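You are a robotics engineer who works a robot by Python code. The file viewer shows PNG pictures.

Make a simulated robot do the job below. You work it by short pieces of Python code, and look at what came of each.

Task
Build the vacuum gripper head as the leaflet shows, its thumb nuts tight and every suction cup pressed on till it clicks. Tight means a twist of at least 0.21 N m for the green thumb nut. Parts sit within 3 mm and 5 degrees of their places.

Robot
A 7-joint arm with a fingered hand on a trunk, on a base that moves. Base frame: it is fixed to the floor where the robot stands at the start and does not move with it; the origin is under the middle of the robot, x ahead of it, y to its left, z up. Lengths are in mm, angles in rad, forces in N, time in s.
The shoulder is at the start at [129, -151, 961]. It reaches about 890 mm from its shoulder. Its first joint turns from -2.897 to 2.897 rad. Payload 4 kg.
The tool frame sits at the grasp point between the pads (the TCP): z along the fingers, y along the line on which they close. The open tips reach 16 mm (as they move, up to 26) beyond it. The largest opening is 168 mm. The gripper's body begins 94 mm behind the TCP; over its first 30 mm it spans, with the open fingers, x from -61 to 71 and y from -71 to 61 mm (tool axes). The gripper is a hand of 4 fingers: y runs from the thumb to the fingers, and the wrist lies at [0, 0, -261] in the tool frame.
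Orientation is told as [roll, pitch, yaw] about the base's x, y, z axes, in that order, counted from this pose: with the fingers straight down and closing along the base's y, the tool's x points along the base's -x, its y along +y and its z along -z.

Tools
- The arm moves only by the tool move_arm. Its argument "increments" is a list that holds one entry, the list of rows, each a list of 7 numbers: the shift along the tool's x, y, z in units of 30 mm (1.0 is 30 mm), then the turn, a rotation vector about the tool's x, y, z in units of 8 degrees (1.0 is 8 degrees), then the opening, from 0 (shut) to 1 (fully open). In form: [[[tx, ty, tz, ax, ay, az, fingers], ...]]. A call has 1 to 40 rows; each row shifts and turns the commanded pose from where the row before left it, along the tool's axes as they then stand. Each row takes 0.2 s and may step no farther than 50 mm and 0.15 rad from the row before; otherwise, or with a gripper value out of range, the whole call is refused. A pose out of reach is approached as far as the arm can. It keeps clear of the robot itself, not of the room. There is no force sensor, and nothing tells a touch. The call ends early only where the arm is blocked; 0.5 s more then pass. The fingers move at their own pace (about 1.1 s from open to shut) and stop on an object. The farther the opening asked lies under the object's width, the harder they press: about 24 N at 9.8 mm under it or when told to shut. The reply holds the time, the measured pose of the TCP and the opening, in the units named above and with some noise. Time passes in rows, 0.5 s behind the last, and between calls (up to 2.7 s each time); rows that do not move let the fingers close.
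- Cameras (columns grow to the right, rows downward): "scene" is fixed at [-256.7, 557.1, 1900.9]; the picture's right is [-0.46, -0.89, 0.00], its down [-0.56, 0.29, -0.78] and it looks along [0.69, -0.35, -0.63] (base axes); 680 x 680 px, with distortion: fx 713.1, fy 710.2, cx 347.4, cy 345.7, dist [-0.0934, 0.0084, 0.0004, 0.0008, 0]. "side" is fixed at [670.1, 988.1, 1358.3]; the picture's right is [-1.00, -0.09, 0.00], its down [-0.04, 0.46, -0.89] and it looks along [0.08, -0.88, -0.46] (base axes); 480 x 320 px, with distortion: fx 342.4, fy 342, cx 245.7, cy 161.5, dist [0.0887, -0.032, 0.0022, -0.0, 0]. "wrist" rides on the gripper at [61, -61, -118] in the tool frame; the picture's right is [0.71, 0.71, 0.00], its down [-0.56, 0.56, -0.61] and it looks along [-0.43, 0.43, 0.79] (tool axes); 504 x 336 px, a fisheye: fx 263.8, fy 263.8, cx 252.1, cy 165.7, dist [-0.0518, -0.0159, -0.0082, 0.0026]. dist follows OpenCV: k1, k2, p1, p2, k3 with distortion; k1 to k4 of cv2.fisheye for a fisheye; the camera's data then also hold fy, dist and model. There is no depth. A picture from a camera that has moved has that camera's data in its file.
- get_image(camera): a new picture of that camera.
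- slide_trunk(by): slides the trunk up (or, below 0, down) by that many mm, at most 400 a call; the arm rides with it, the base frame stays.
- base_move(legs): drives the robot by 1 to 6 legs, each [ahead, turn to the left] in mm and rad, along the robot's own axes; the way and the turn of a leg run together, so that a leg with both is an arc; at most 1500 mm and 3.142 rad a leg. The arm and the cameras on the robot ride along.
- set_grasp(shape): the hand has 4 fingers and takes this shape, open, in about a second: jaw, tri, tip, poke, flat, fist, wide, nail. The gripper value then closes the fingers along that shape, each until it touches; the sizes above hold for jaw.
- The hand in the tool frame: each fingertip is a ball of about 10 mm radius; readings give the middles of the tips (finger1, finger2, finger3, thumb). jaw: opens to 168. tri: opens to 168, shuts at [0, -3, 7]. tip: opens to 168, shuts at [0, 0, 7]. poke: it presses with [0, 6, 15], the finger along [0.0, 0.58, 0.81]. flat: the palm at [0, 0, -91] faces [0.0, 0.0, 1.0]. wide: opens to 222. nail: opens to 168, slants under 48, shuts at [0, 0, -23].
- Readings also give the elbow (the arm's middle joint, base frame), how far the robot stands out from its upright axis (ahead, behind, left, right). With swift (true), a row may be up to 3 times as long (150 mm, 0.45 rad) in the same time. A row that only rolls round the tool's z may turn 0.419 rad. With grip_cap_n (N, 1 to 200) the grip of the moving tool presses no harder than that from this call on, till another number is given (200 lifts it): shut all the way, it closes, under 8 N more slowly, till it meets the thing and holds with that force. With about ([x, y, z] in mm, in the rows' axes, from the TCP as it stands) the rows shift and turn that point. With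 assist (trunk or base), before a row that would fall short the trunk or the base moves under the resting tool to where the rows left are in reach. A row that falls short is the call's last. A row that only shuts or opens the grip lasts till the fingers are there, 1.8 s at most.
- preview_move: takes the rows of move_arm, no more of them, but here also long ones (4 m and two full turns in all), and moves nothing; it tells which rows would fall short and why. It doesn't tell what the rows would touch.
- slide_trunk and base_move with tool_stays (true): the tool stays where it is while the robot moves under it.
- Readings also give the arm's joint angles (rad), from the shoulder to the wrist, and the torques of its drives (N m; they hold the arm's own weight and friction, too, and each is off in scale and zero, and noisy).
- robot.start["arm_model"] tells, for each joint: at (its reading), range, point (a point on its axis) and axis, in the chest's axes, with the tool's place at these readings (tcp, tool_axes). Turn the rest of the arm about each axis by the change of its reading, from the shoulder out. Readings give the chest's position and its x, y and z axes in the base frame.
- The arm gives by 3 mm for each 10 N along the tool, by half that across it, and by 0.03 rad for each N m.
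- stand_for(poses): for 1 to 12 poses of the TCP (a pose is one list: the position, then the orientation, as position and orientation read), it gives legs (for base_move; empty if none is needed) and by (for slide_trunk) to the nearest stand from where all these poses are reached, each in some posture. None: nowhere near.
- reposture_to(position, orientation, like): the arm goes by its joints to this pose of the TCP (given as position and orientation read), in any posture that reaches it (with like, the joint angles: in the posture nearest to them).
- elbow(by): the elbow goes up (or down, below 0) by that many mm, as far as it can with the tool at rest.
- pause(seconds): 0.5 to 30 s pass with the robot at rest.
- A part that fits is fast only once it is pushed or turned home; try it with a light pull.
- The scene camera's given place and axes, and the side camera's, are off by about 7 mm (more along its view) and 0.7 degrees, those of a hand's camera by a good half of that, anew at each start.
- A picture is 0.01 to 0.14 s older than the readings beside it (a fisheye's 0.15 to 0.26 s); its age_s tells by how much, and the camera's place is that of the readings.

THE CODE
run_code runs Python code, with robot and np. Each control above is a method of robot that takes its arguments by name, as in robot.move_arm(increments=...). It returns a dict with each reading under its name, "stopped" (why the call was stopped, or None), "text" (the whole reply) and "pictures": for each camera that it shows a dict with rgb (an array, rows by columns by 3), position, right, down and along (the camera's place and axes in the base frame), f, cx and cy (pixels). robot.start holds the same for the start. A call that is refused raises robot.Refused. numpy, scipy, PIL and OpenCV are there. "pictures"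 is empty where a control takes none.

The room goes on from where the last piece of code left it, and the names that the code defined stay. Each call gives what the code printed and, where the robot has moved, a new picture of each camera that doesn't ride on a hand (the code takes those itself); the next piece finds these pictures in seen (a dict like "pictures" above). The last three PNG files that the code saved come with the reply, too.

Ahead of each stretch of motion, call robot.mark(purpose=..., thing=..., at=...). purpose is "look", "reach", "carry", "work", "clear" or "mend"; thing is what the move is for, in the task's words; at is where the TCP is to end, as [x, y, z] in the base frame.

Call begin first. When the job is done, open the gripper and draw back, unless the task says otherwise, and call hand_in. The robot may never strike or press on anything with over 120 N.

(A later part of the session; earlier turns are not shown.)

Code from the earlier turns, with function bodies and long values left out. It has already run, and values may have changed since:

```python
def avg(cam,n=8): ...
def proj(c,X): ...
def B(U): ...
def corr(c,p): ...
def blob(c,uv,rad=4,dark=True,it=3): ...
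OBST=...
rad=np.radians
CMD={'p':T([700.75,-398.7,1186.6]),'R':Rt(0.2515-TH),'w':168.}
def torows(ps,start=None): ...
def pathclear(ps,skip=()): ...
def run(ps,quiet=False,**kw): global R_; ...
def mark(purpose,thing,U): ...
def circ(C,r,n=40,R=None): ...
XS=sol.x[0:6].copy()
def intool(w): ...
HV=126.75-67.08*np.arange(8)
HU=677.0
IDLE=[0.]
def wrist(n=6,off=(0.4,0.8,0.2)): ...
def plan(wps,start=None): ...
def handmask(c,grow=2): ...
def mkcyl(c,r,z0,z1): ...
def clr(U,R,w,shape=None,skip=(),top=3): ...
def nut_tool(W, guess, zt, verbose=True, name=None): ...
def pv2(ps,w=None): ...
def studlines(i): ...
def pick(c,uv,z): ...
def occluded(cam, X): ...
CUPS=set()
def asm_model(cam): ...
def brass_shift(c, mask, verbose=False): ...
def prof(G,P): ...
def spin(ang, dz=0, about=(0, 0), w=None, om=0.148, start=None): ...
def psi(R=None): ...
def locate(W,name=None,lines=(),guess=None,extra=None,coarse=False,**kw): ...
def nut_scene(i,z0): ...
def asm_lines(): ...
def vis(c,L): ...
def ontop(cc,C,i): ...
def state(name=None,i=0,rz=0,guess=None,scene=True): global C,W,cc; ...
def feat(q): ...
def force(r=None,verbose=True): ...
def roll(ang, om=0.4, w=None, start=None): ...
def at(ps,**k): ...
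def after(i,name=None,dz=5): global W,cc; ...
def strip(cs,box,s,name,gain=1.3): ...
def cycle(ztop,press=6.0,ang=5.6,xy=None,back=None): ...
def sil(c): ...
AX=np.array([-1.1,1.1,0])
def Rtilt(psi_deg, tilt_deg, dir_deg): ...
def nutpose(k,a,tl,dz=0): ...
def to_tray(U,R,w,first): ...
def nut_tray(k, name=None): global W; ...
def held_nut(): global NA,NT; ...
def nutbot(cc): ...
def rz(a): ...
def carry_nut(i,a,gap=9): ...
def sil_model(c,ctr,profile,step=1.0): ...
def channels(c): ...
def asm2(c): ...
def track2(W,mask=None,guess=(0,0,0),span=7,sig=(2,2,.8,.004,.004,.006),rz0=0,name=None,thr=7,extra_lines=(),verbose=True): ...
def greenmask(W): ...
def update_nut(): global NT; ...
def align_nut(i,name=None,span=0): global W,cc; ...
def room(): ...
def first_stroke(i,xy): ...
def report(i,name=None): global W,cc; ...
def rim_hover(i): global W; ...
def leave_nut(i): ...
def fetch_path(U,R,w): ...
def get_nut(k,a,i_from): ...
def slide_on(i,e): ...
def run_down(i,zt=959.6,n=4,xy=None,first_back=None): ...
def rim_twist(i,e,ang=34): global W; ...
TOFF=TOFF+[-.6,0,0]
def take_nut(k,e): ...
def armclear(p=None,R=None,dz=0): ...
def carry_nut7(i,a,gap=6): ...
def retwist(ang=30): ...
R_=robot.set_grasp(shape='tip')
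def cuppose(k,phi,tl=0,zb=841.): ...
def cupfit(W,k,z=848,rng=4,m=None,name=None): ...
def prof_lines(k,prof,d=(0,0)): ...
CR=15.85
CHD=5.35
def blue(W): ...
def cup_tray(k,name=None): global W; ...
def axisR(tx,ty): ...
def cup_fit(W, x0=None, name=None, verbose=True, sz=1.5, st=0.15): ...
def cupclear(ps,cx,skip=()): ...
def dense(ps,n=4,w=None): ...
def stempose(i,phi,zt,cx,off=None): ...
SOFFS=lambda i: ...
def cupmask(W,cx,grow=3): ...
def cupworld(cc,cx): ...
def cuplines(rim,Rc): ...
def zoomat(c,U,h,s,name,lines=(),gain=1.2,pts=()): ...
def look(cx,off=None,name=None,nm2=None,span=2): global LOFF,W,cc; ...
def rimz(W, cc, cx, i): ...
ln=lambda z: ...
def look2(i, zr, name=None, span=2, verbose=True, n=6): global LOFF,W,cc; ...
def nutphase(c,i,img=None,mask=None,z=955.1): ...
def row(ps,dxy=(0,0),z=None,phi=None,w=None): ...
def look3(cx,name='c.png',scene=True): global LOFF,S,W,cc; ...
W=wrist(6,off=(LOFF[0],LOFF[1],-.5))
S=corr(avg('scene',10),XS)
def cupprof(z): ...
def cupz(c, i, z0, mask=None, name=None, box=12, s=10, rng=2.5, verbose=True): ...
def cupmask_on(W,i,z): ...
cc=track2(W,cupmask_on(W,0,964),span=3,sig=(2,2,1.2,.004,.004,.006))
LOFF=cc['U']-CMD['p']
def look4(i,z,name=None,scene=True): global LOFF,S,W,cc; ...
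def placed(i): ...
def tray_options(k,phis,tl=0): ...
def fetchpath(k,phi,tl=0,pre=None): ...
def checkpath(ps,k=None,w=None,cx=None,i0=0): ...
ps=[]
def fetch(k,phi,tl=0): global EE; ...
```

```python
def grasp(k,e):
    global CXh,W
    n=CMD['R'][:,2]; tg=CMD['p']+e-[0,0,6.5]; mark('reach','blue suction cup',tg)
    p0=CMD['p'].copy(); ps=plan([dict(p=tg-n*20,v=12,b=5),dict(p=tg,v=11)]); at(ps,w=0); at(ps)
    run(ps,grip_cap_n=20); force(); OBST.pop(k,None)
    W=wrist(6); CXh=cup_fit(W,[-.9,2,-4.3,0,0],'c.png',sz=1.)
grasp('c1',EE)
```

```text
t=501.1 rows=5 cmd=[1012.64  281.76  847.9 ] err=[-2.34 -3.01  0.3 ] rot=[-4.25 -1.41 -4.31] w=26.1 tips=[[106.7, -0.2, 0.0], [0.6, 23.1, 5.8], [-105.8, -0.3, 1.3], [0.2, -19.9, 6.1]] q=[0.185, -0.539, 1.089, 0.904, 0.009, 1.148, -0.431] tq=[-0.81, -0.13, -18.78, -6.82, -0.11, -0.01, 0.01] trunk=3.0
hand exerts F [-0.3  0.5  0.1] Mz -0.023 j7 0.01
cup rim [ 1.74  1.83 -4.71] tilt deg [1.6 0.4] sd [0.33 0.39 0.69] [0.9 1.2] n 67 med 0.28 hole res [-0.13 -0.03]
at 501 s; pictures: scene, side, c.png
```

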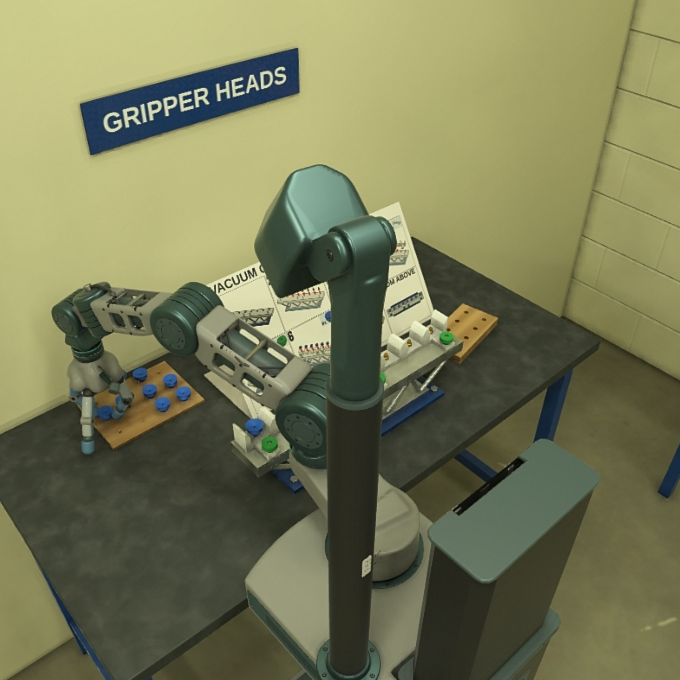

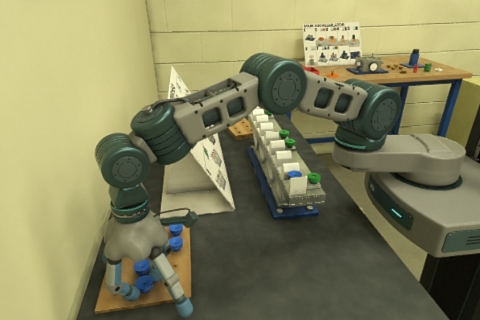

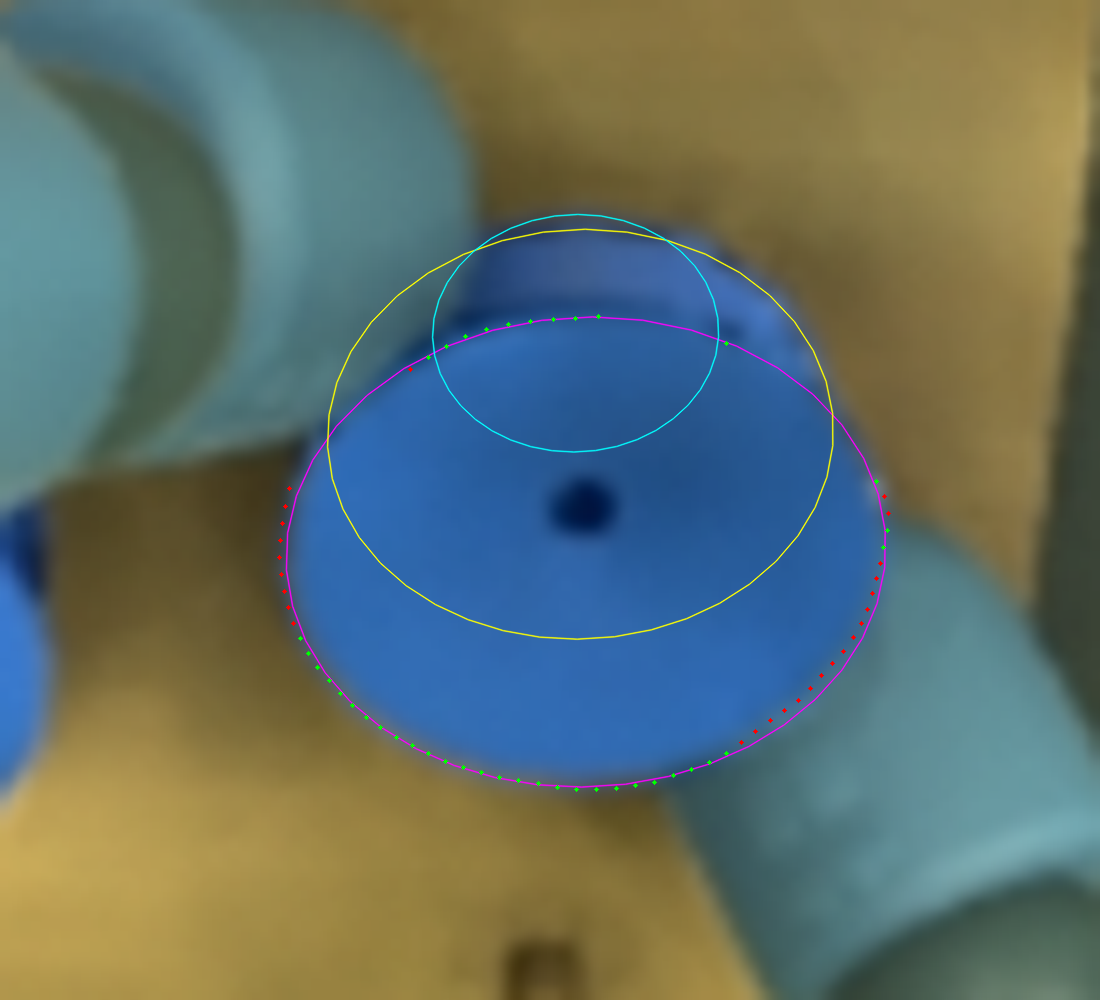

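```python
SOFFS=lambda i:np.array([np.interp(i,[0,3.5,7],[-4.0,-4.3,-5.6]),np.interp(i,[0,3.5,7],[-.3,-.7,-1.3]),-.9])
def held_fit(W,x0,name=None):
    # like cup_fit, with the depth along the ray tied to the fingertips' middle
    x=cup_fit(W,x0,name,sz=1.0); ct=intool(W['raw']); hc=x[:3]+axisR(*x[3:])@[0,0,CHD]; d=hc-ct['position']; d/=d[2]
    yt=(R_['fingertips'][1][1]+R_['fingertips'][3][1])/2+1.35; yb=(x[:3]+axisR(*x[3:])@[0,0,9])[1]
    A=np.array([1/1.2,d[1]/.55,1/1.2]); b=np.array([0,(yt-yb)/.55,(-4-x[2])/1.2]); s=A@b/(A@A); x=x.copy(); x[:3]+=d*s
    print('  held',x[:3].round(2),'moved along ray',round(s,2),'y by tips',round(yt,2)); return x
def carrypath(i,phi,cx,zt=974.5):
    U,R=stempose(i,phi,zt,cx); p0=CMD['p'].copy(); n=CMD['R'][:,2]; a0=psi(); a1=phi-90
    wp=[dict(p=p0-n*45,v=14,b=18),dict(p=[min(p0[0]-90,880),max(205,p0[1]-45),1005],psi=rad(a0+(a1-a0)*.35),b=70)]
    if i>=2: wp+=[dict(p=[715,110,1050],psi=rad(a0+(a1-a0)*.75),b=60),dict(p=[U[0]+4,U[1]+8,1045],R=R,b=35)]
    else: wp+=[dict(p=[U[0]+6,U[1]+4,1042],R=R,b=35)]
    wp+=[dict(p=[U[0],U[1],1000],v=22,b=8),dict(p=U,v=13)]
    ps=plan(wp); at(ps); at(ps); return ps,U
def hover(i,cx,name='c.png'):
    global W,cc,LOFF,CXh,ERR,S
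    W=wrist(8,off=tuple(LOFF)); CXh=held_fit(W,cx,name); cc=track2(W,cupmask(W,CXh),span=4,name='t.png',sig=(2,2,1.,.004,.004,.006)); LOFF=cc['U']-CMD['p']
    rim,base,Rc=cupworld(cc,CXh); aim=rim*.3+base*.7; ERR=np.array([HU,HV[i]])-aim[:2]; print('  rim',rim.round(2),'base',base.round(2),'to go',ERR.round(2)); return rim,base,Rc
def carry(i,phi):
    global LOFF
    cx=held_fit(W,CXh); ps,U=carrypath(i,phi,cx); checkpath(ps,w=23,cx=cx,i0=8); LOFF=SOFFS(i)
    return ps,U,cx
ps,U,cx=carry(1,-23)
for q in ps: print(q['p'].round(0),round(psi(q['R'])),clr(q['p']+LOFF,q['R'],23,top=2))
print(clr(U+LOFF-[0,0,14],ps[-1]['R'],23,top=4))
```

```text
cup rim [ 1.9   1.61 -5.1 ] tilt deg [1.5 0.8] sd [0.32 0.37 0.67] [0.9 1.1] n 67 med 0.26 hole res [-0.13 -0.04]
  held [ 1.15  2.42 -3.58] moved along ray 1.52 y by tips 2.95
20 rows; clear [(4.7, 'barL', 63), (4.7, 'barL', 63)] (5.1, 'p1', 71) | every row is in reach
[1013.  282.  861.] -45 [('c2', 13.3), ('tray', 16.8)]
[1013.  282.  875.] -45 [('c2', 19.8), ('c5', 26.7)]
[1011.  281.  888.] -45 [('c2', 30.1), ('c5', 34.9)]
[1000.  277.  904.] -47 [('c5', 45.2), ('c2', 47.0)]
[971. 268. 928.] -52 [('c3', 62.8), ('c2', 68.1)]
[939. 257. 955.] -58 [('c3', 90.2), ('c7', 90.6)]
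[906. 244. 981.] -64 [('leaf', 105.7), ('c7', 115.5)]
[ 873.  225. 1000.] -70 [('leaf', 74.7), ('barL', 136.0)]
[ 839.  200. 1012.] -78 [('leaf', 65.1), ('barL', 110.8)]
[ 807.  172. 1019.] -85 [('barL', 81.1), ('leaf', 84.2)]
[ 775.  144. 1025.] -93 [('barL', 58.4), ('cup0', 66.9)]
[ 742.  115. 1031.] -100 [('barL', 46.5), ('cup0', 52.5)]
[ 710.   87. 1037.] -107 [('barL', 45.6), ('cup0', 56.3)]
[ 688.   67. 1036.] -113 [('barL', 46.5), ('cup0', 62.6)]
[ 681.   62. 1018.] -113 [('barL', 30.9), ('cup0', 42.9)]
[679.  60. 999.] -113 [('barL', 15.2), ('cup0', 26.2)]
[678.  60. 986.] -113 [('barL', 7.2), ('cup0', 17.7)]
[678.  60. 974.] -113 [('barL', 4.4), ('p1', 10.7)]
[678.  60. 974.] -113 [('barL', 4.4), ('p1', 10.7)]
[678.  60. 974.] -113 [('barL', 4.4), ('p1', 10.7)]
[('barL', -0.4), ('p1', 3.2), ('cup0', 10.4), ('beam', 13.5)]
at 501 s; pictures: scene, side
```

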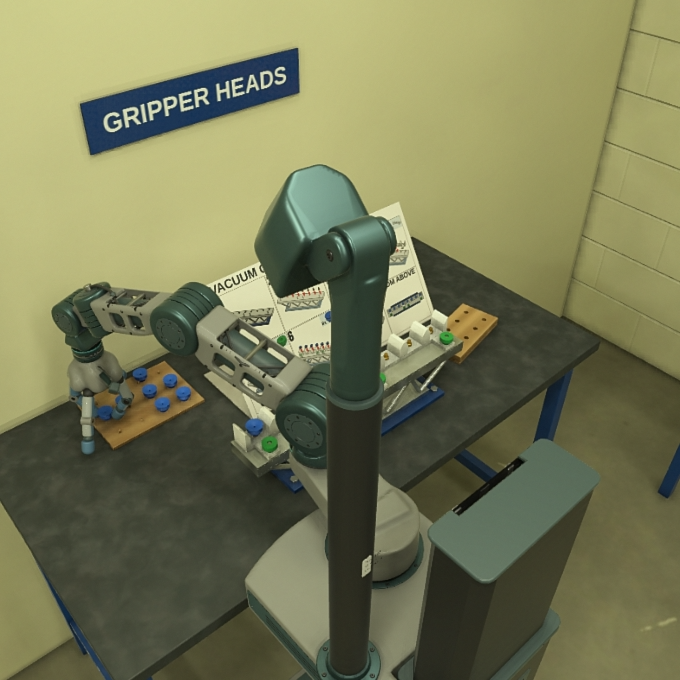

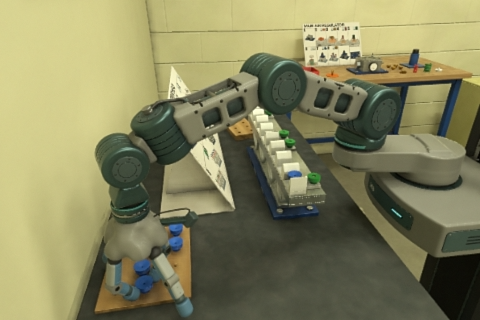

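```python
for ph in (-19,-21,-23):
    U_,R_t=stempose(1,ph,960.5,cx); print(ph,clr(U_+LOFF,R_t,23,top=3))
ps,U=carrypath(1,-21,cx); checkpath(ps,w=23,cx=cx,i0=8)
mark('carry','blue suction cup',U); run(ps); force(); rim,base,Rc=hover(1,cx)
S=corr(avg('scene',10),XS); zoomat(S,[HU,HV[1],960],28,16,'s.png',cuplines(rim,Rc),gain=1.5)
```

```text
-19 [('barL', -3.5), ('p1', 3.2), ('cup0', 6.5)]
-21 [('barL', -0.3), ('p1', 3.2), ('cup0', 8.4)]
-23 [('barL', -0.4), ('p1', 3.2), ('cup0', 10.4)]
20 rows; clear [(5.4, 'barL', 71), (2.3, 'barL', 63)] (5.1, 'p1', 71) | every row is in reach
t=505.4 rows=20 cmd=[678.41  59.88 974.5 ] err=[-4.14 -1.34  1.1 ] rot=[-3.88 -1.72 -1.38] w=26.2 tips=[[97.2, -0.2, 4.8], [-0.1, 22.0, 6.5], [-96.8, 0.0, 5.9], [0.2, -19.9, 6.1]] q=[0.929, -1.222, -0.244, 2.409, 0.009, 0.977, 0.66] tq=[0.08, -0.2, -4.76, -6.03, -0.01, -0.06, 0.0] trunk=3.0
hand exerts F [ 0.1 -0.3 -0.7] Mz -0.009 j7 0.0
cup rim [ 1.57  1.86 -3.68] tilt deg [0.2 0.1] sd [0.26 0.26 0.5 ] [0.7 0.7] n 72 med 0.14 hole res [ 0.07 -0.08]
  held [ 1.4   2.04 -3.34] moved along ray 0.34 y by tips 2.4
track2 n {0: 34, 4: 38, 5: 25, 6: 51} med 0.16 vis-cmd [-4.13  1.05 -0.15] rot [-6.32 -1.14  4.3 ] sd [0.15 0.13 0.29] bias [ 0.15 -0.   -0.    0.   -0.05 -0.04]
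  rim [676.69  61.54 977.68] base [676.63  61.45 955.68] to go [ 0.35 -1.81]
at 505 s; pictures: scene, side, c.png, t.png, s.png
```

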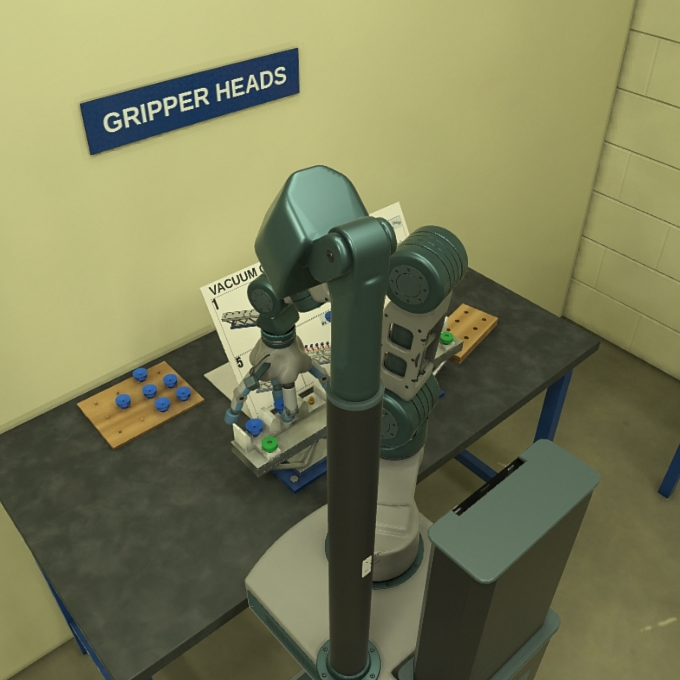

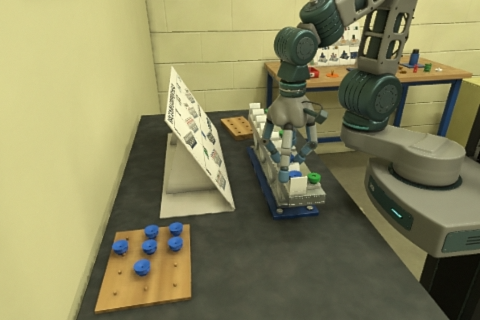

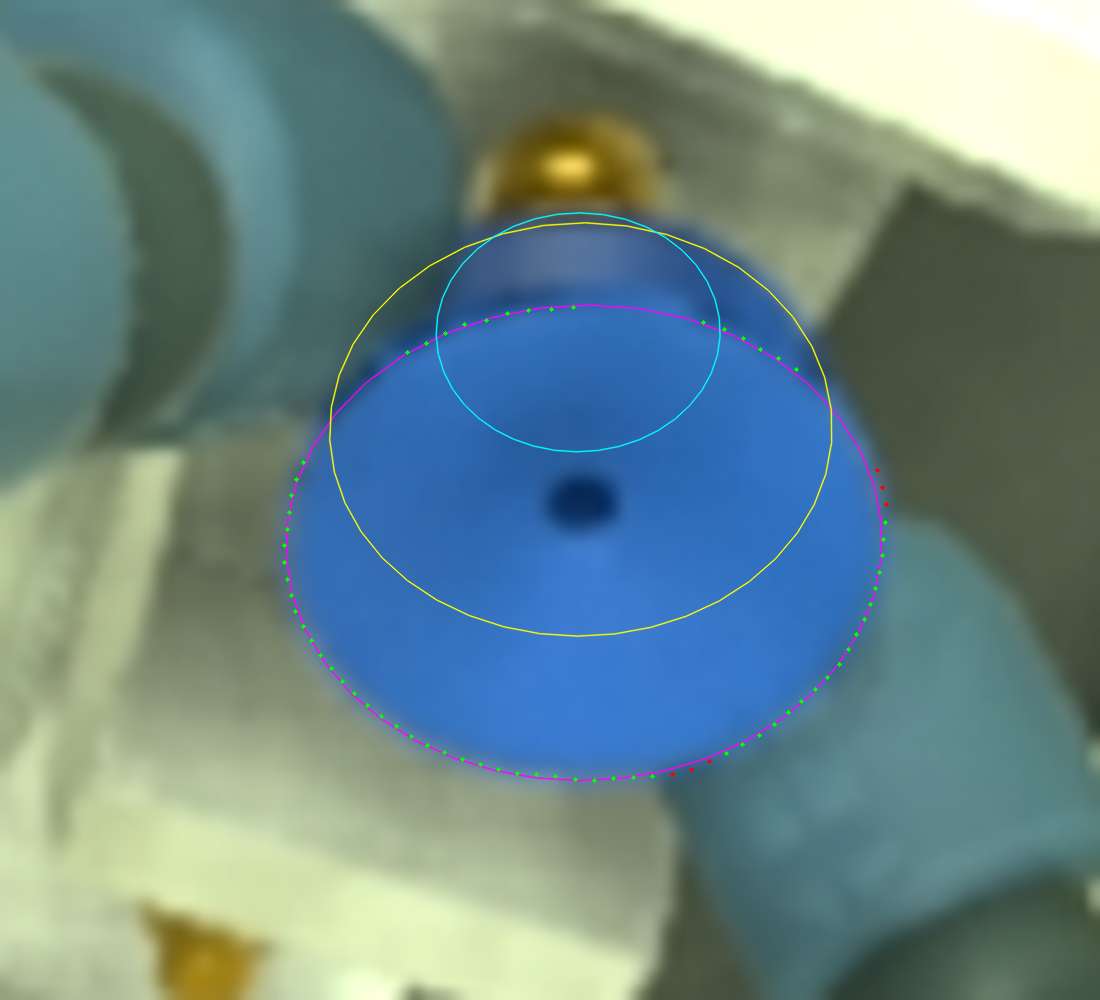

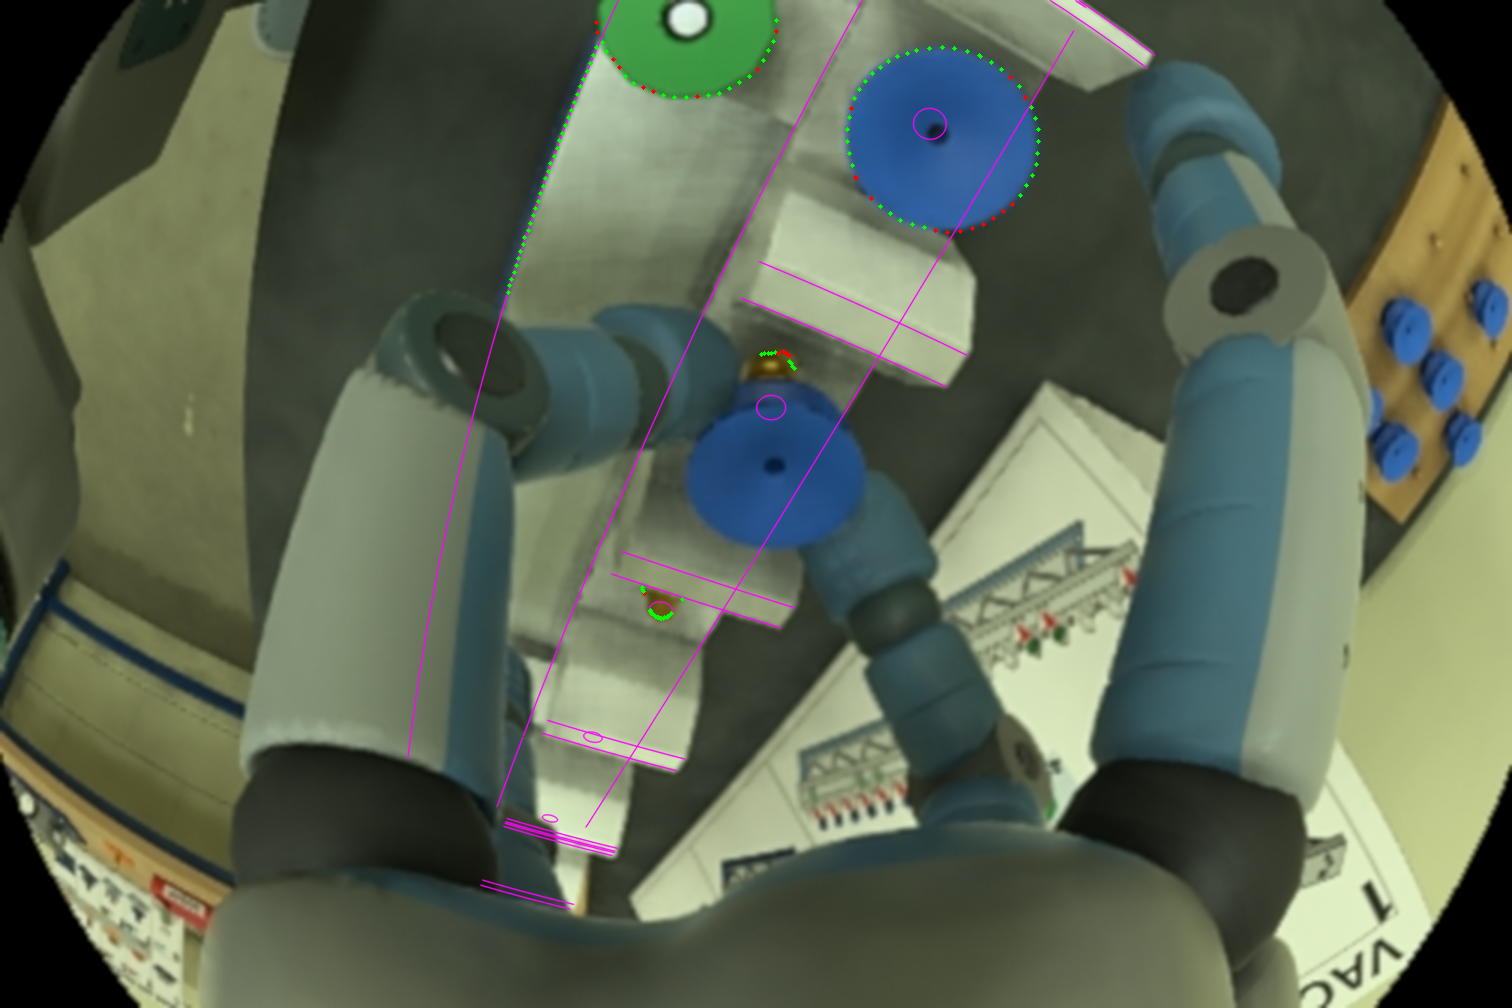

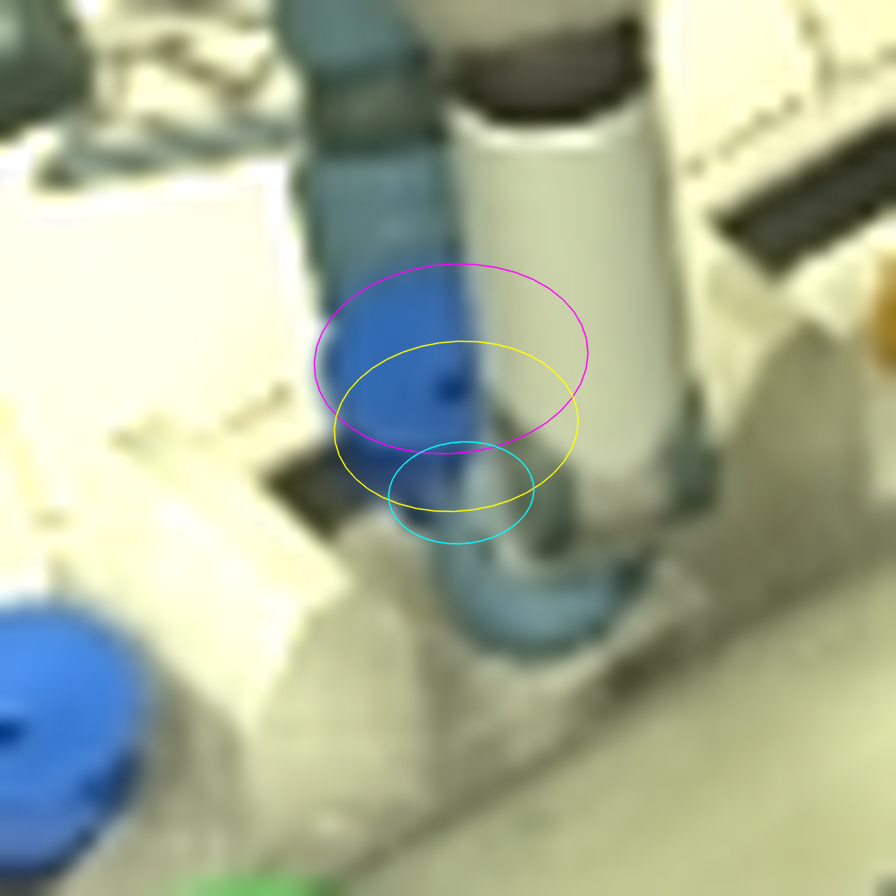

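```python
def start_on(i,base):
    global CXh
    z0=CMD['p'][2]; dz=951.6-base[2]; mark('carry','blue suction cup',np.r_[CMD['p'][:2]+ERR,z0+dz])
    ps=[]; row(ps,ERR*.7,z=z0+dz*.5); row(ps,ERR*.3,z=z0+dz); at(ps); at(ps); run(ps,quiet=True,grip_cap_n=40); force()
    rim,base,Rc=hover(i,CXh)
    if np.hypot(*ERR)>1.3: print('still off'); return None
    z0=CMD['p'][2]; z1=z0-(base[2]-946.0); mark('work','blue suction cup',np.r_[CMD['p'][:2]+ERR,z1-6])
    ps=[]; row(ps,ERR,z=z0-.8); row(ps,z=(z0-.8+z1)/2); row(ps,z=z1); at(ps); at(ps); run(ps,quiet=True); F,_=force(); zr=look2(i,969.3,'c2.png')
    return F,zr
r=start_on(1,base); print(r)
```

```text
hand exerts F [-0.2 -0.4  0.7] Mz -0.02 j7 0.01
cup rim [ 1.56  1.75 -3.52] tilt deg [-0.4 -0.1] sd [0.27 0.27 0.52] [0.7 0.7] n 78 med 0.14 hole res [ 0.06 -0.13]
  held [ 1.41  1.91 -3.22] moved along ray 0.3 y by tips 2.4
track2 n {0: 33, 4: 35, 5: 23, 6: 50} med 0.18 vis-cmd [-3.99  1.08  0.03] rot [-6.75 -1.36  4.31] sd [0.16 0.14 0.27] bias [ 0.19  0.    0.    0.    0.07 -0.02]
  rim [677.06  59.82 973.67] base [677.22  59.58 951.67] to go [-0.17  0.02]
hand exerts F [ 0.5  0.  -2.6] Mz 0.0 j7 -0.01
track2 n {0: 33, 4: 22, 5: 23, 6: 51} med 0.17 vis-cmd [-3.7   1.14  0.51] rot [-4.11 -0.24  4.99] sd [0.14 0.12 0.33] bias [ 0.1  -0.   -0.    0.   -0.13 -0.05]
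  TCP [674.89  59.23 965.25] rim z by axis 969.32 miss [0.53 0.26] hole px [258.32 155.25]
(array([ 0.46,  0.03, -2.63]), np.float64(969.3236954514771))
at 508 s; pictures: scene, side, c.png, t.png, c2.png
```

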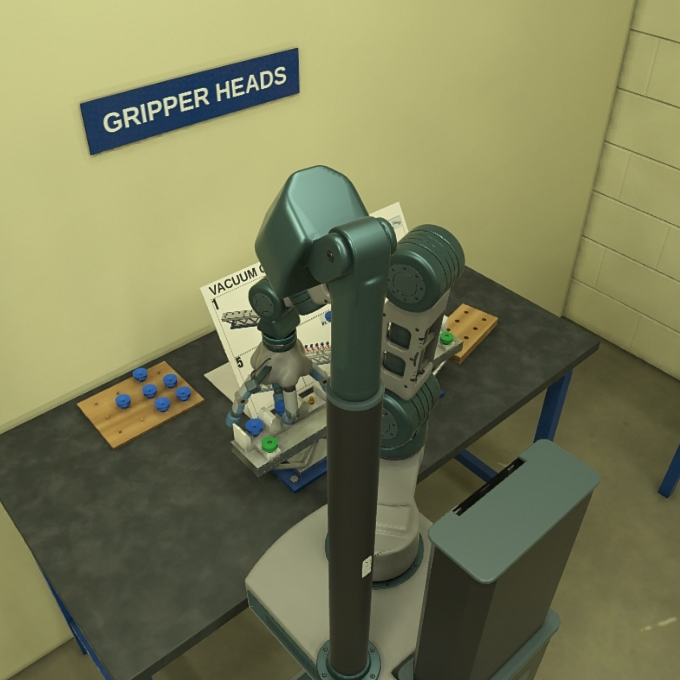

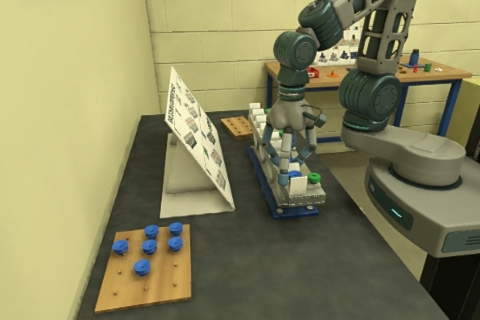

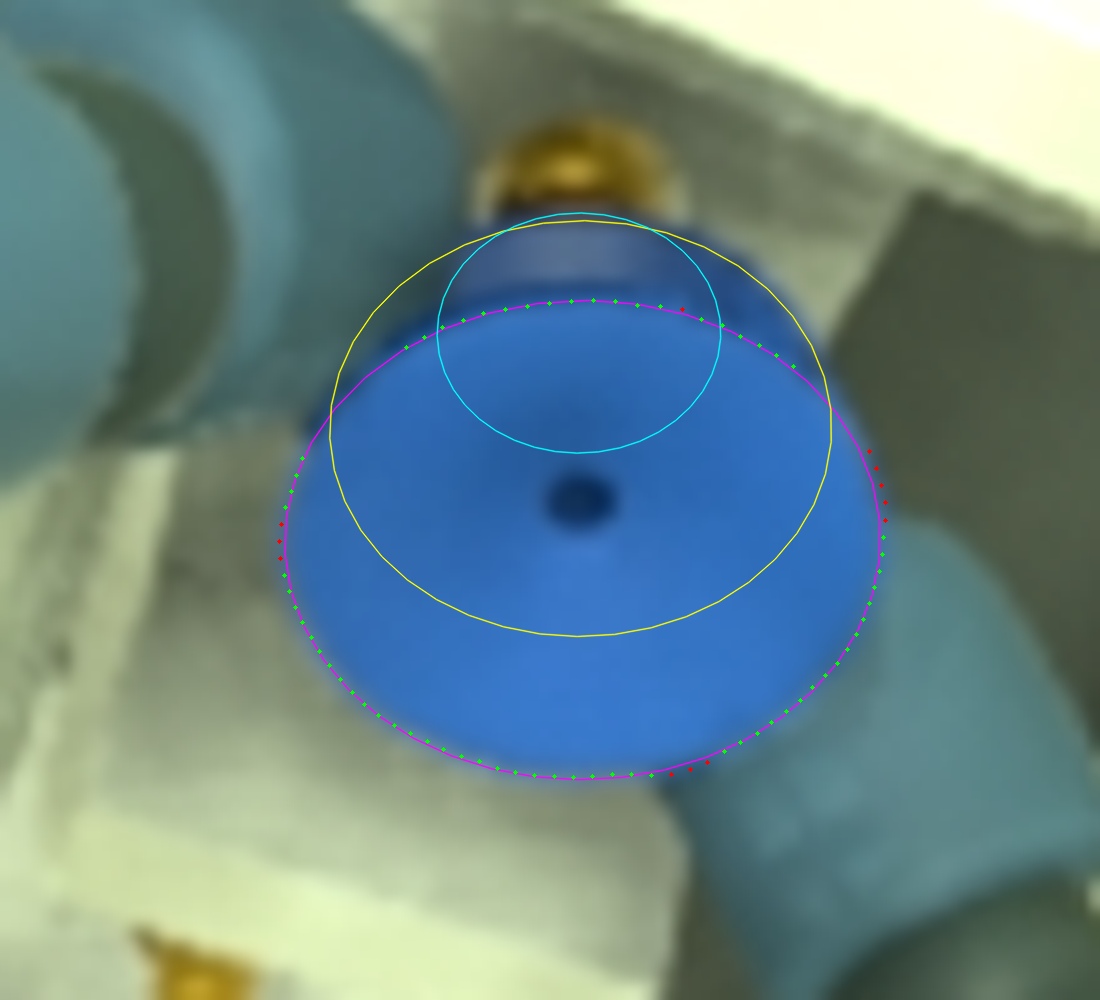

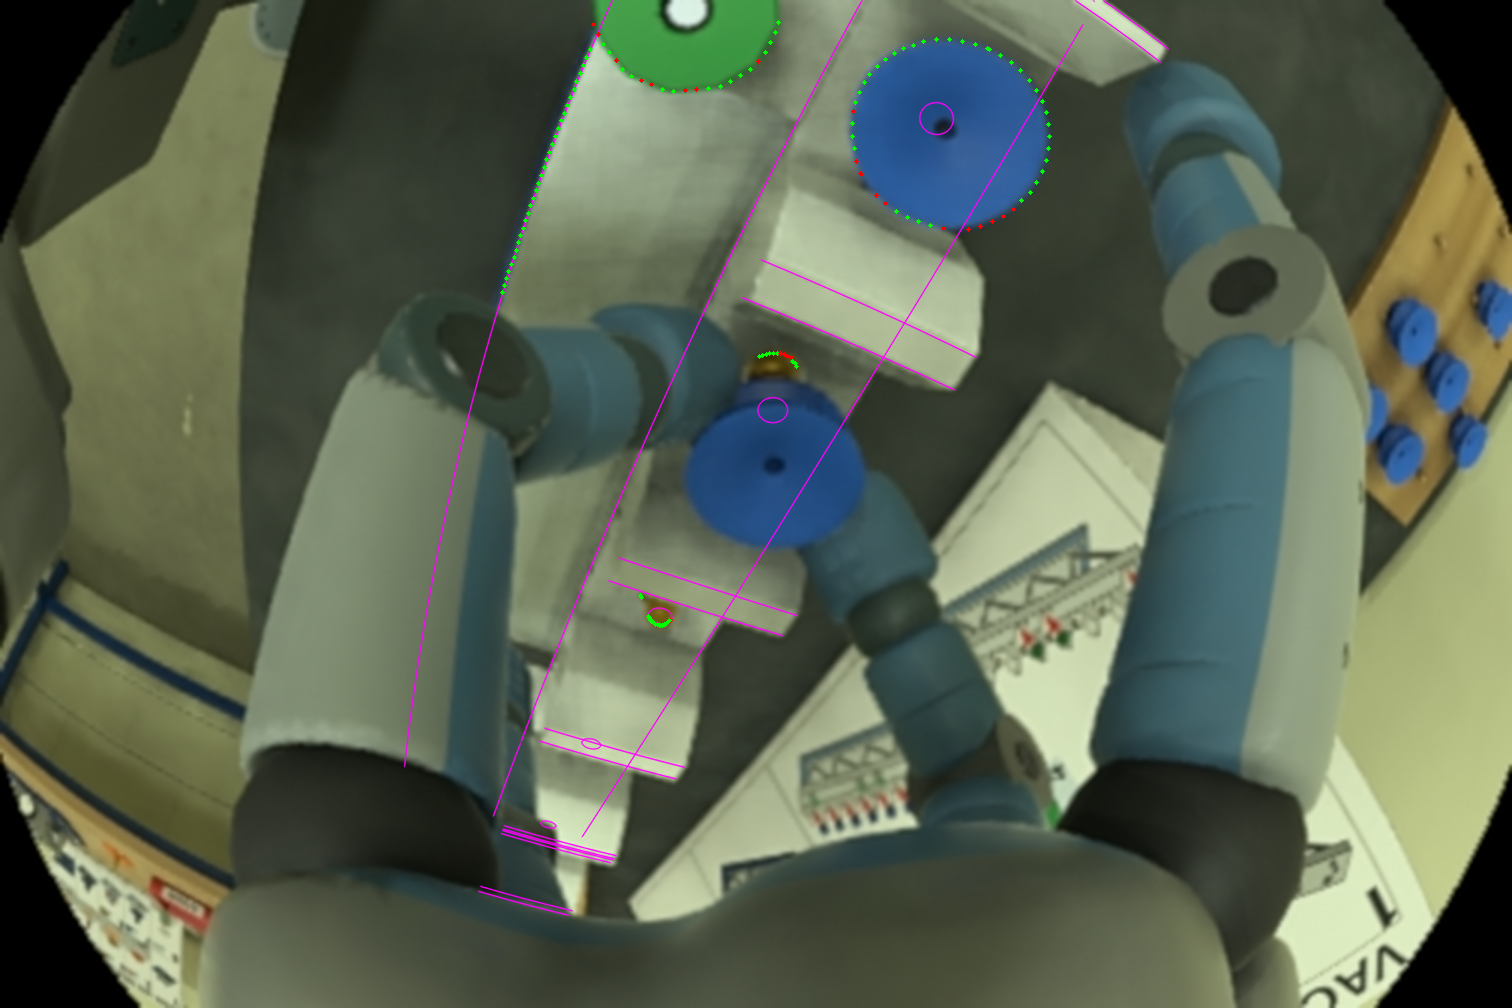

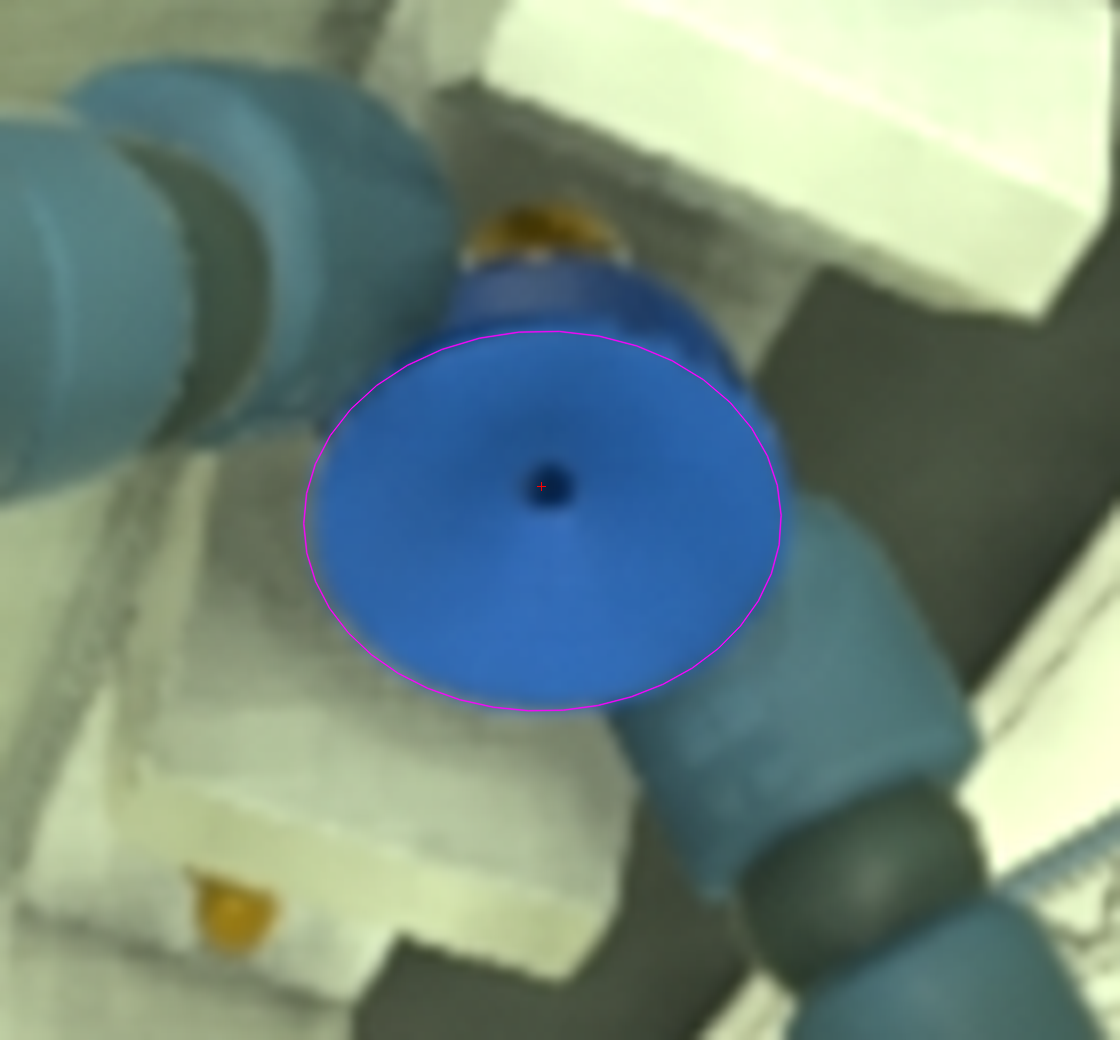

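```python
def look5(i,z,name='c.png'):
    global W,cc,LOFF
    F,_=force(); W=wrist(8,off=(LOFF[0],LOFF[1],-.3*F[2]+LZ))
    cc=track2(W,cupmask_on(W,i,z),span=2,sig=(2,2,1.2,.004,.004,.006),verbose=False); LOFF=cc['U']-CMD['p']
    print('  cmd z',round(CMD['p'][2],1),'TCP',cc['U'].round(2),'read z',round(R_['position'][2],1),'tips',R_['fingertips'][1],R_['fingertips'][3])
    return F,cupz(cc,i,z,handmask(W,0),name)
def push_on(i,F,zr):
    z0=CMD['p'][2]; z1=z0-(zr-965.6)-.39*(9.4+F[2]); ps=[]; mark('work','blue suction cup',np.r_[CMD['p'][:2],z1])
    row(ps,(-.2,0),z=z0+(z1-z0)*.4); row(ps,(-.2,0),z=z0+(z1-z0)*.75); row(ps,z=z1); at(ps); at(ps); run(ps,quiet=True); F,_=force(); zr=look2(i,965.5,'c2.png'); print(R_['fingertips'])
    return F,zr
def press_home(i,L0):
    global LZ
    LZ=L0[2]; xy=np.array([HU,HV[i]])-(CMD['R']@AX)[:2]-L0[:2]; d=xy-CMD['p'][:2]; z0=CMD['p'][2]; o=-.9-L0[2]; print('shift',d.round(2))
    mark('clear','blue suction cup',np.r_[xy,990+o])
    ps=[]; row(ps,z=z0+3); row(ps,d*.4,z=z0+4.5,w=38); row(ps,d*.4,z=z0+9); row(ps,d*.2,z=z0+19); row(ps,z=987+o); row(ps,z=990.5+o,w=20); row(ps,z=990+o,w=0); run(ps,quiet=True)
    mark('work','blue suction cup',np.r_[xy,970.3+o])
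    ps=[]; [row(ps,z=z+o) for z in (987.5,984.5,981,977,973,970.3)]; at(ps); at(ps); run(ps)
    return look5(i,963.3)
L0=np.array([-4.0,1.08,0.]); F,zr=push_on(1,*r)
if -15<F[2]<-6 and zr<967.3: print(press_home(1,L0))
```

```text
hand exerts F [ 0.2  0.6 -8.5] Mz -0.0 j7 -0.01
track2 n {0: 32, 4: 21, 5: 23, 6: 51} med 0.14 vis-cmd [-3.44  0.94  3.36] rot [-5.   -0.79  4.26] sd [0.13 0.12 0.31] bias [ 0.16  0.   -0.   -0.   -0.13 -0.05]
  TCP [674.76  59.03 961.74] rim z by axis 967.04 miss [0.43 0.21] hole px [258.53 156.41]
[[97.2, -0.2, 4.8], [-0.3, 20.7, 5.4], [-96.8, 0.0, 5.9], [-0.4, -19.2, 4.8]]
shift [2.17 1.92]
t=513.9 rows=8 cmd=[680.37  60.01 969.4 ] err=[-3.88 -0.91 11.2 ] rot=[-4.89 -9.9  -3.38] w=0.2 tips=[[99.4, 0.2, 3.6], [0.2, 6.8, 6.0], [-96.9, 0.7, 5.1], [-0.5, -5.2, 4.2]] q=[0.986, -1.293, -0.211, 2.356, 0.014, 0.99, 0.668] tq=[-1.17, -0.11, 2.27, 1.27, -0.34, -0.74, 0.0] trunk=3.0
hand exerts F [  2.5   1.8 -33.2] Mz -0.01 j7 0.0
  cmd z 969.4 TCP [677.19  61.02 980.91] read z 980.6 tips [0.2, 6.8, 6.0] [-0.5, -5.2, 4.2]
  cup 1 outline z 962.16 n 27 up/down [None, np.float64(962.16)]
(array([  2.49,   1.84, -33.21]), np.float64(962.1600988455774))
at 514 s; pictures: scene, side, c2.png, c.png
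```

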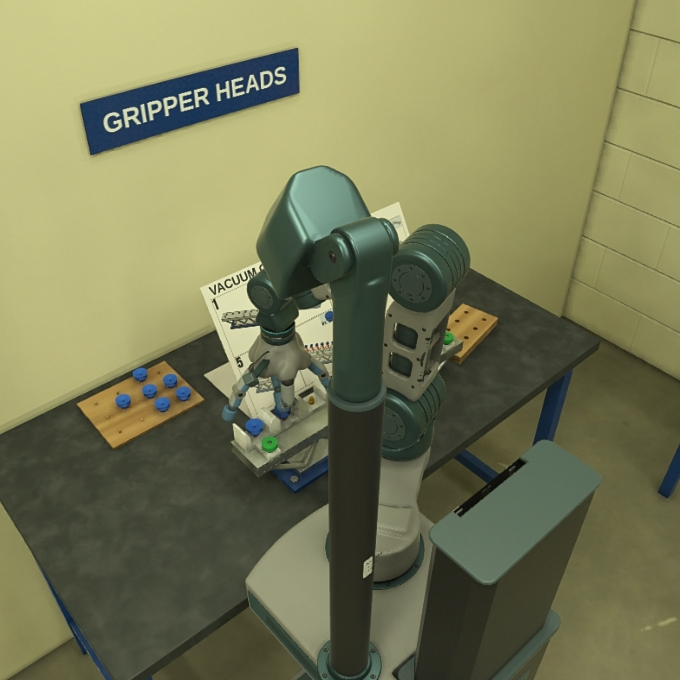

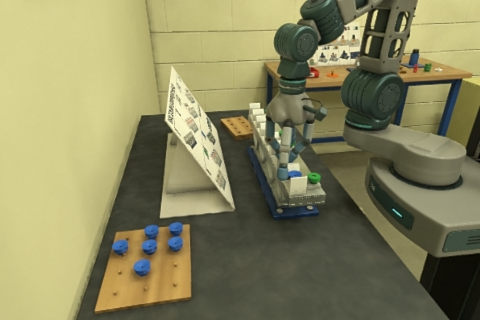

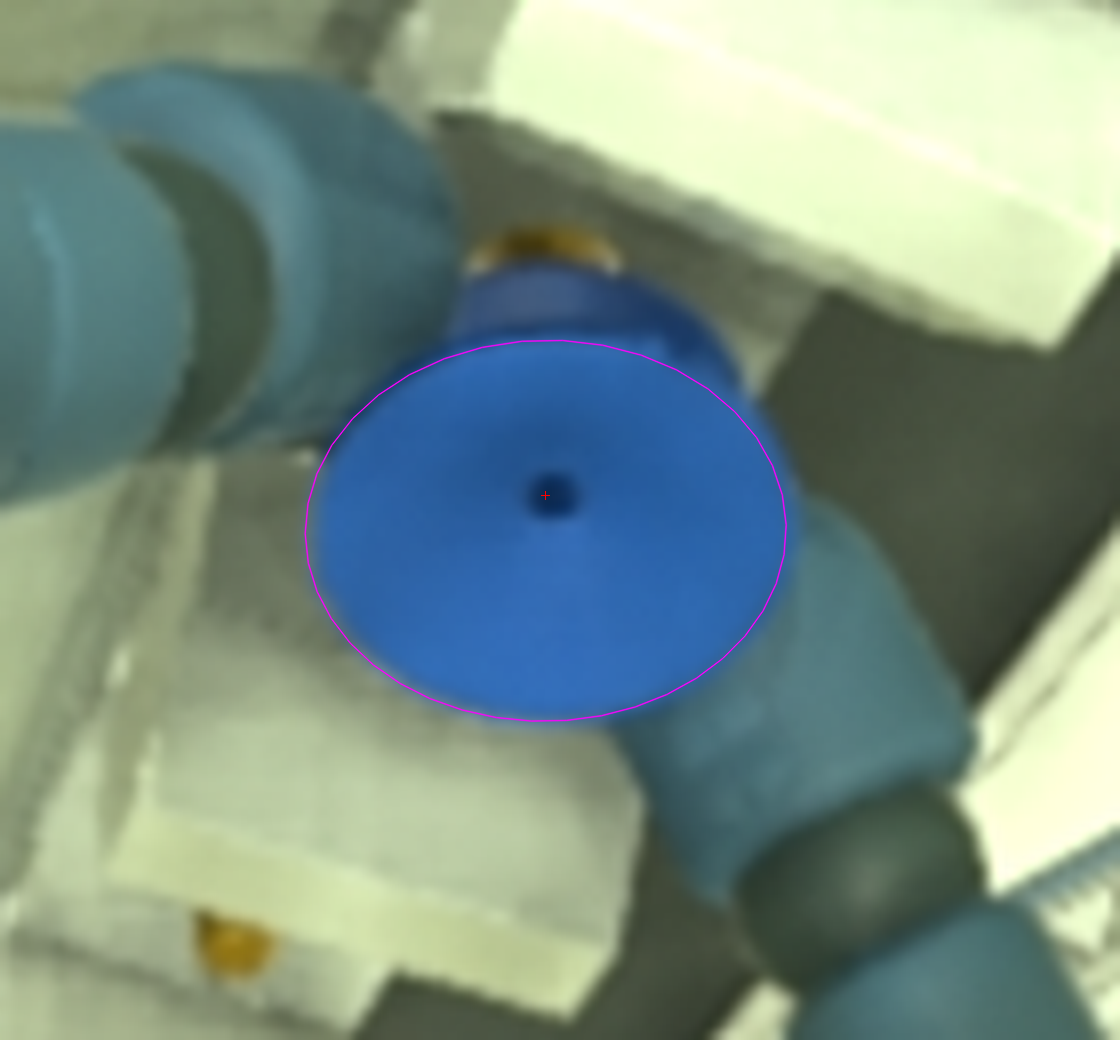

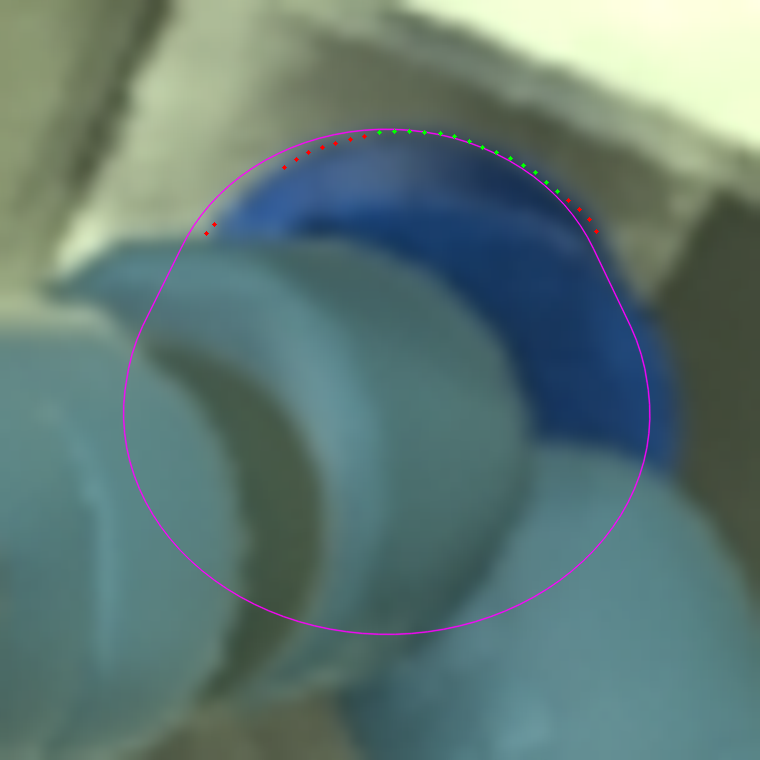

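```python
placed(1); tray_options('c2',(0,10,20,30,40,45,50,60))
```

```text
c2 0 [('c4', 2.2), ('tray', 4.4), ('c3', 34.1)] [('c4', -10.1), ('tray', 4.4)]
c2 10 [('tray', 4.4), ('c4', 8.6), ('c3', 30.8)] [('c4', 2.2), ('tray', 4.4)]
c2 20 [('tray', 4.4), ('c5', 20.3), ('c4', 25.0)] [('c5', -0.1), ('tray', 4.4)]
c2 30 [('tray', 4.4), ('c5', 12.1), ('c3', 19.5)] [('c5', -12.3), ('tray', 4.4)]
c2 40 [('tray', 4.4), ('c5', 10.4), ('c3', 13.2)] [('c5', -12.3), ('tray', 4.4)]
c2 45 [('tray', 4.4), ('c3', 10.1), ('c5', 12.3)] [('c5', -12.3), ('tray', 4.4)]
c2 50 [('tray', 4.4), ('c3', 7.1), ('wall', 9.9)] [('c5', -7.7), ('tray', 4.4)]
c2 60 [('wall', -2.4), ('c3', 1.7), ('tray', 4.4)] [('tray', 4.4), ('c5', 7.7)]
at 514 s; pictures: none, as the robot has not moved
```

```python
def best_phi(k,gone,phis=range(-40,91,5),tl=0):
    out=[]
    for ph in phis:
        U,R=cuppose(k,ph,tl,841.5); m=[]
        for idle,w in ((0,42),(.5,24),(1,24)):
            IDLE[0]=idle; m+=clr(U,R,w,skip=(k,'tray')+tuple(gone),top=1)
        out.append((min(m,key=lambda x:x[1]),ph))
    out.sort(key=lambda x:-x[0][1]); return out[:3]
gone=[]
for step in range(6):
    rem=[k for k in ('c2','c3','c4','c5','c7','c8') if k not in gone]; res={k:best_phi(k,gone) for k in rem}
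    for k in rem: print(step,k,res[k])
    gone.append(max(rem,key=lambda k:res[k][0][0][1])); print('-> take',gone[-1])
```

```text
0 c2 [(('c5', 7.6), 15), (('c8', 0.7), -20), (('c4', 0.6), 10)]
0 c3 [(('c7', 8.7), 45), (('c2', 6.2), 50), (('c7', 5.5), 40)]
0 c4 [(('c8', 5.4), -35), (('c5', 5.1), -40), (('c8', 2.4), -30)]
0 c5 [(('wall', -4.7), -25), (('wall', -5.9), 20), (('wall', -6.6), -20)]
0 c7 [(('c3', 2.4), 30), (('c2', 0.7), -30), (('c3', -0.2), 25)]
0 c8 [(('c4', 8.6), 40), (('c7', 7.0), 45), (('c4', 5.7), 35)]
-> take c3
1 c2 [(('c5', 7.6), 15), (('c8', 0.7), -20), (('c4', 0.6), 10)]
1 c4 [(('c8', 5.4), -35), (('c5', 5.1), -40), (('c8', 2.4), -30)]
1 c5 [(('wall', -4.7), -25), (('wall', -5.9), 20), (('wall', -6.6), -20)]
1 c7 [(('c8', 16.6), -15), (('c8', 16.5), 15), (('c2', 15.7), -20)]
1 c8 [(('c4', 8.6), 40), (('c7', 7.0), 45), (('c4', 5.7), 35)]
-> take c7
2 c2 [(('c5', 7.6), 15), (('c8', 2.6), -40), (('c8', 0.7), -20)]
2 c4 [(('wall', 13.0), 55), (('c8', 12.2), 50), (('c8', 9.1), 45)]
2 c5 [(('wall', -4.7), -25), (('wall', -5.9), 20), (('wall', -6.6), -20)]
2 c8 [(('leaf', 19.5), 60), (('leaf', 19.4), 65), (('c4', 17.8), 70)]
-> take c8
3 c2 [(('c5', 28.2), -35), (('wall', 23.6), -40), (('c4', 20.4), -30)]
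3 c4 [(('c5', 17.1), -30), (('c5', 15.5), 50), (('c5', 14.0), 45)]
3 c5 [(('wall', -4.7), -25), (('wall', -5.9), 20), (('wall', -6.6), -20)]
-> take c2
4 c4 [(('c5', 29.9), -20), (('c5', 28.2), -15), (('c5', 25.4), -10)]
4 c5 [(('wall', -3.8), 25), (('wall', -4.7), -25), (('wall', -5.9), 20)]
-> take c4
5 c5 [(('wall', -3.8), 25), (('wall', -4.7), -25), (('wall', -5.9), 20)]
-> take c5
at 514 s; pictures: none, as the robot has not moved
```

```python
def fetch(k,phi,tl=0):
    global EE
    ps,U=fetchpath(k,phi,tl); checkpath(ps,i0=8)
    mark('reach','blue suction cup',U); run(ps); force(); EE=cup_tray(k,'c.png'); return EE
fetch('c3',45)
S=corr(avg('scene',20),XS)
def scene_cup(i,S=None):
    S=S or globals()['S']; q=proj(S,B([HU,HV[i],963.6-CHD]))[0]; h=np.array(blob(S,q,rad=2)); print('cup',i,'hole px off',(h-q).round(2))
scene_cup(0); scene_cup(1)
zoomat(S,[HU,HV[0]-33,960],36,13,'s.png',[circ(B([HU,HV[i],963.6]),CR) for i in (0,1)],gain=1.2)
```

```text
18 rows; clear [(-7.8, 'leaf', 28), (12.7, 'leaf', 27)] None | every row is in reach
t=517.7 rows=18 cmd=[1010.    178.55  877.9 ] err=[-5.15 -2.52  0.6 ] rot=[-3.54 -2.12 -3.3 ] w=43.1 tips=[[123.7, -0.2, -13.5], [0.1, 30.2, 5.7], [-123.5, 0.6, -12.7], [0.0, -31.0, 6.7]] q=[0.41, -0.639, 0.963, 1.031, 0.009, 1.147, -0.559] tq=[0.13, -0.25, -18.1, -6.5, 0.07, -0.03, 0.04] trunk=3.0
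hand exerts F [-0.1 -0.3 -0.3] Mz -0.053 j7 0.04
cup - grip centre [  3.87  -0.57 -23.5 ] rim-hole (array([-0.15, -0.31,  0.  ]), np.float64(16.08), 38)
cup 0 hole px off [ 0.19 -0.28]
cup 1 hole px off [-0.52 -0.22]
at 518 s; pictures: scene, side, c.png, s.png
```

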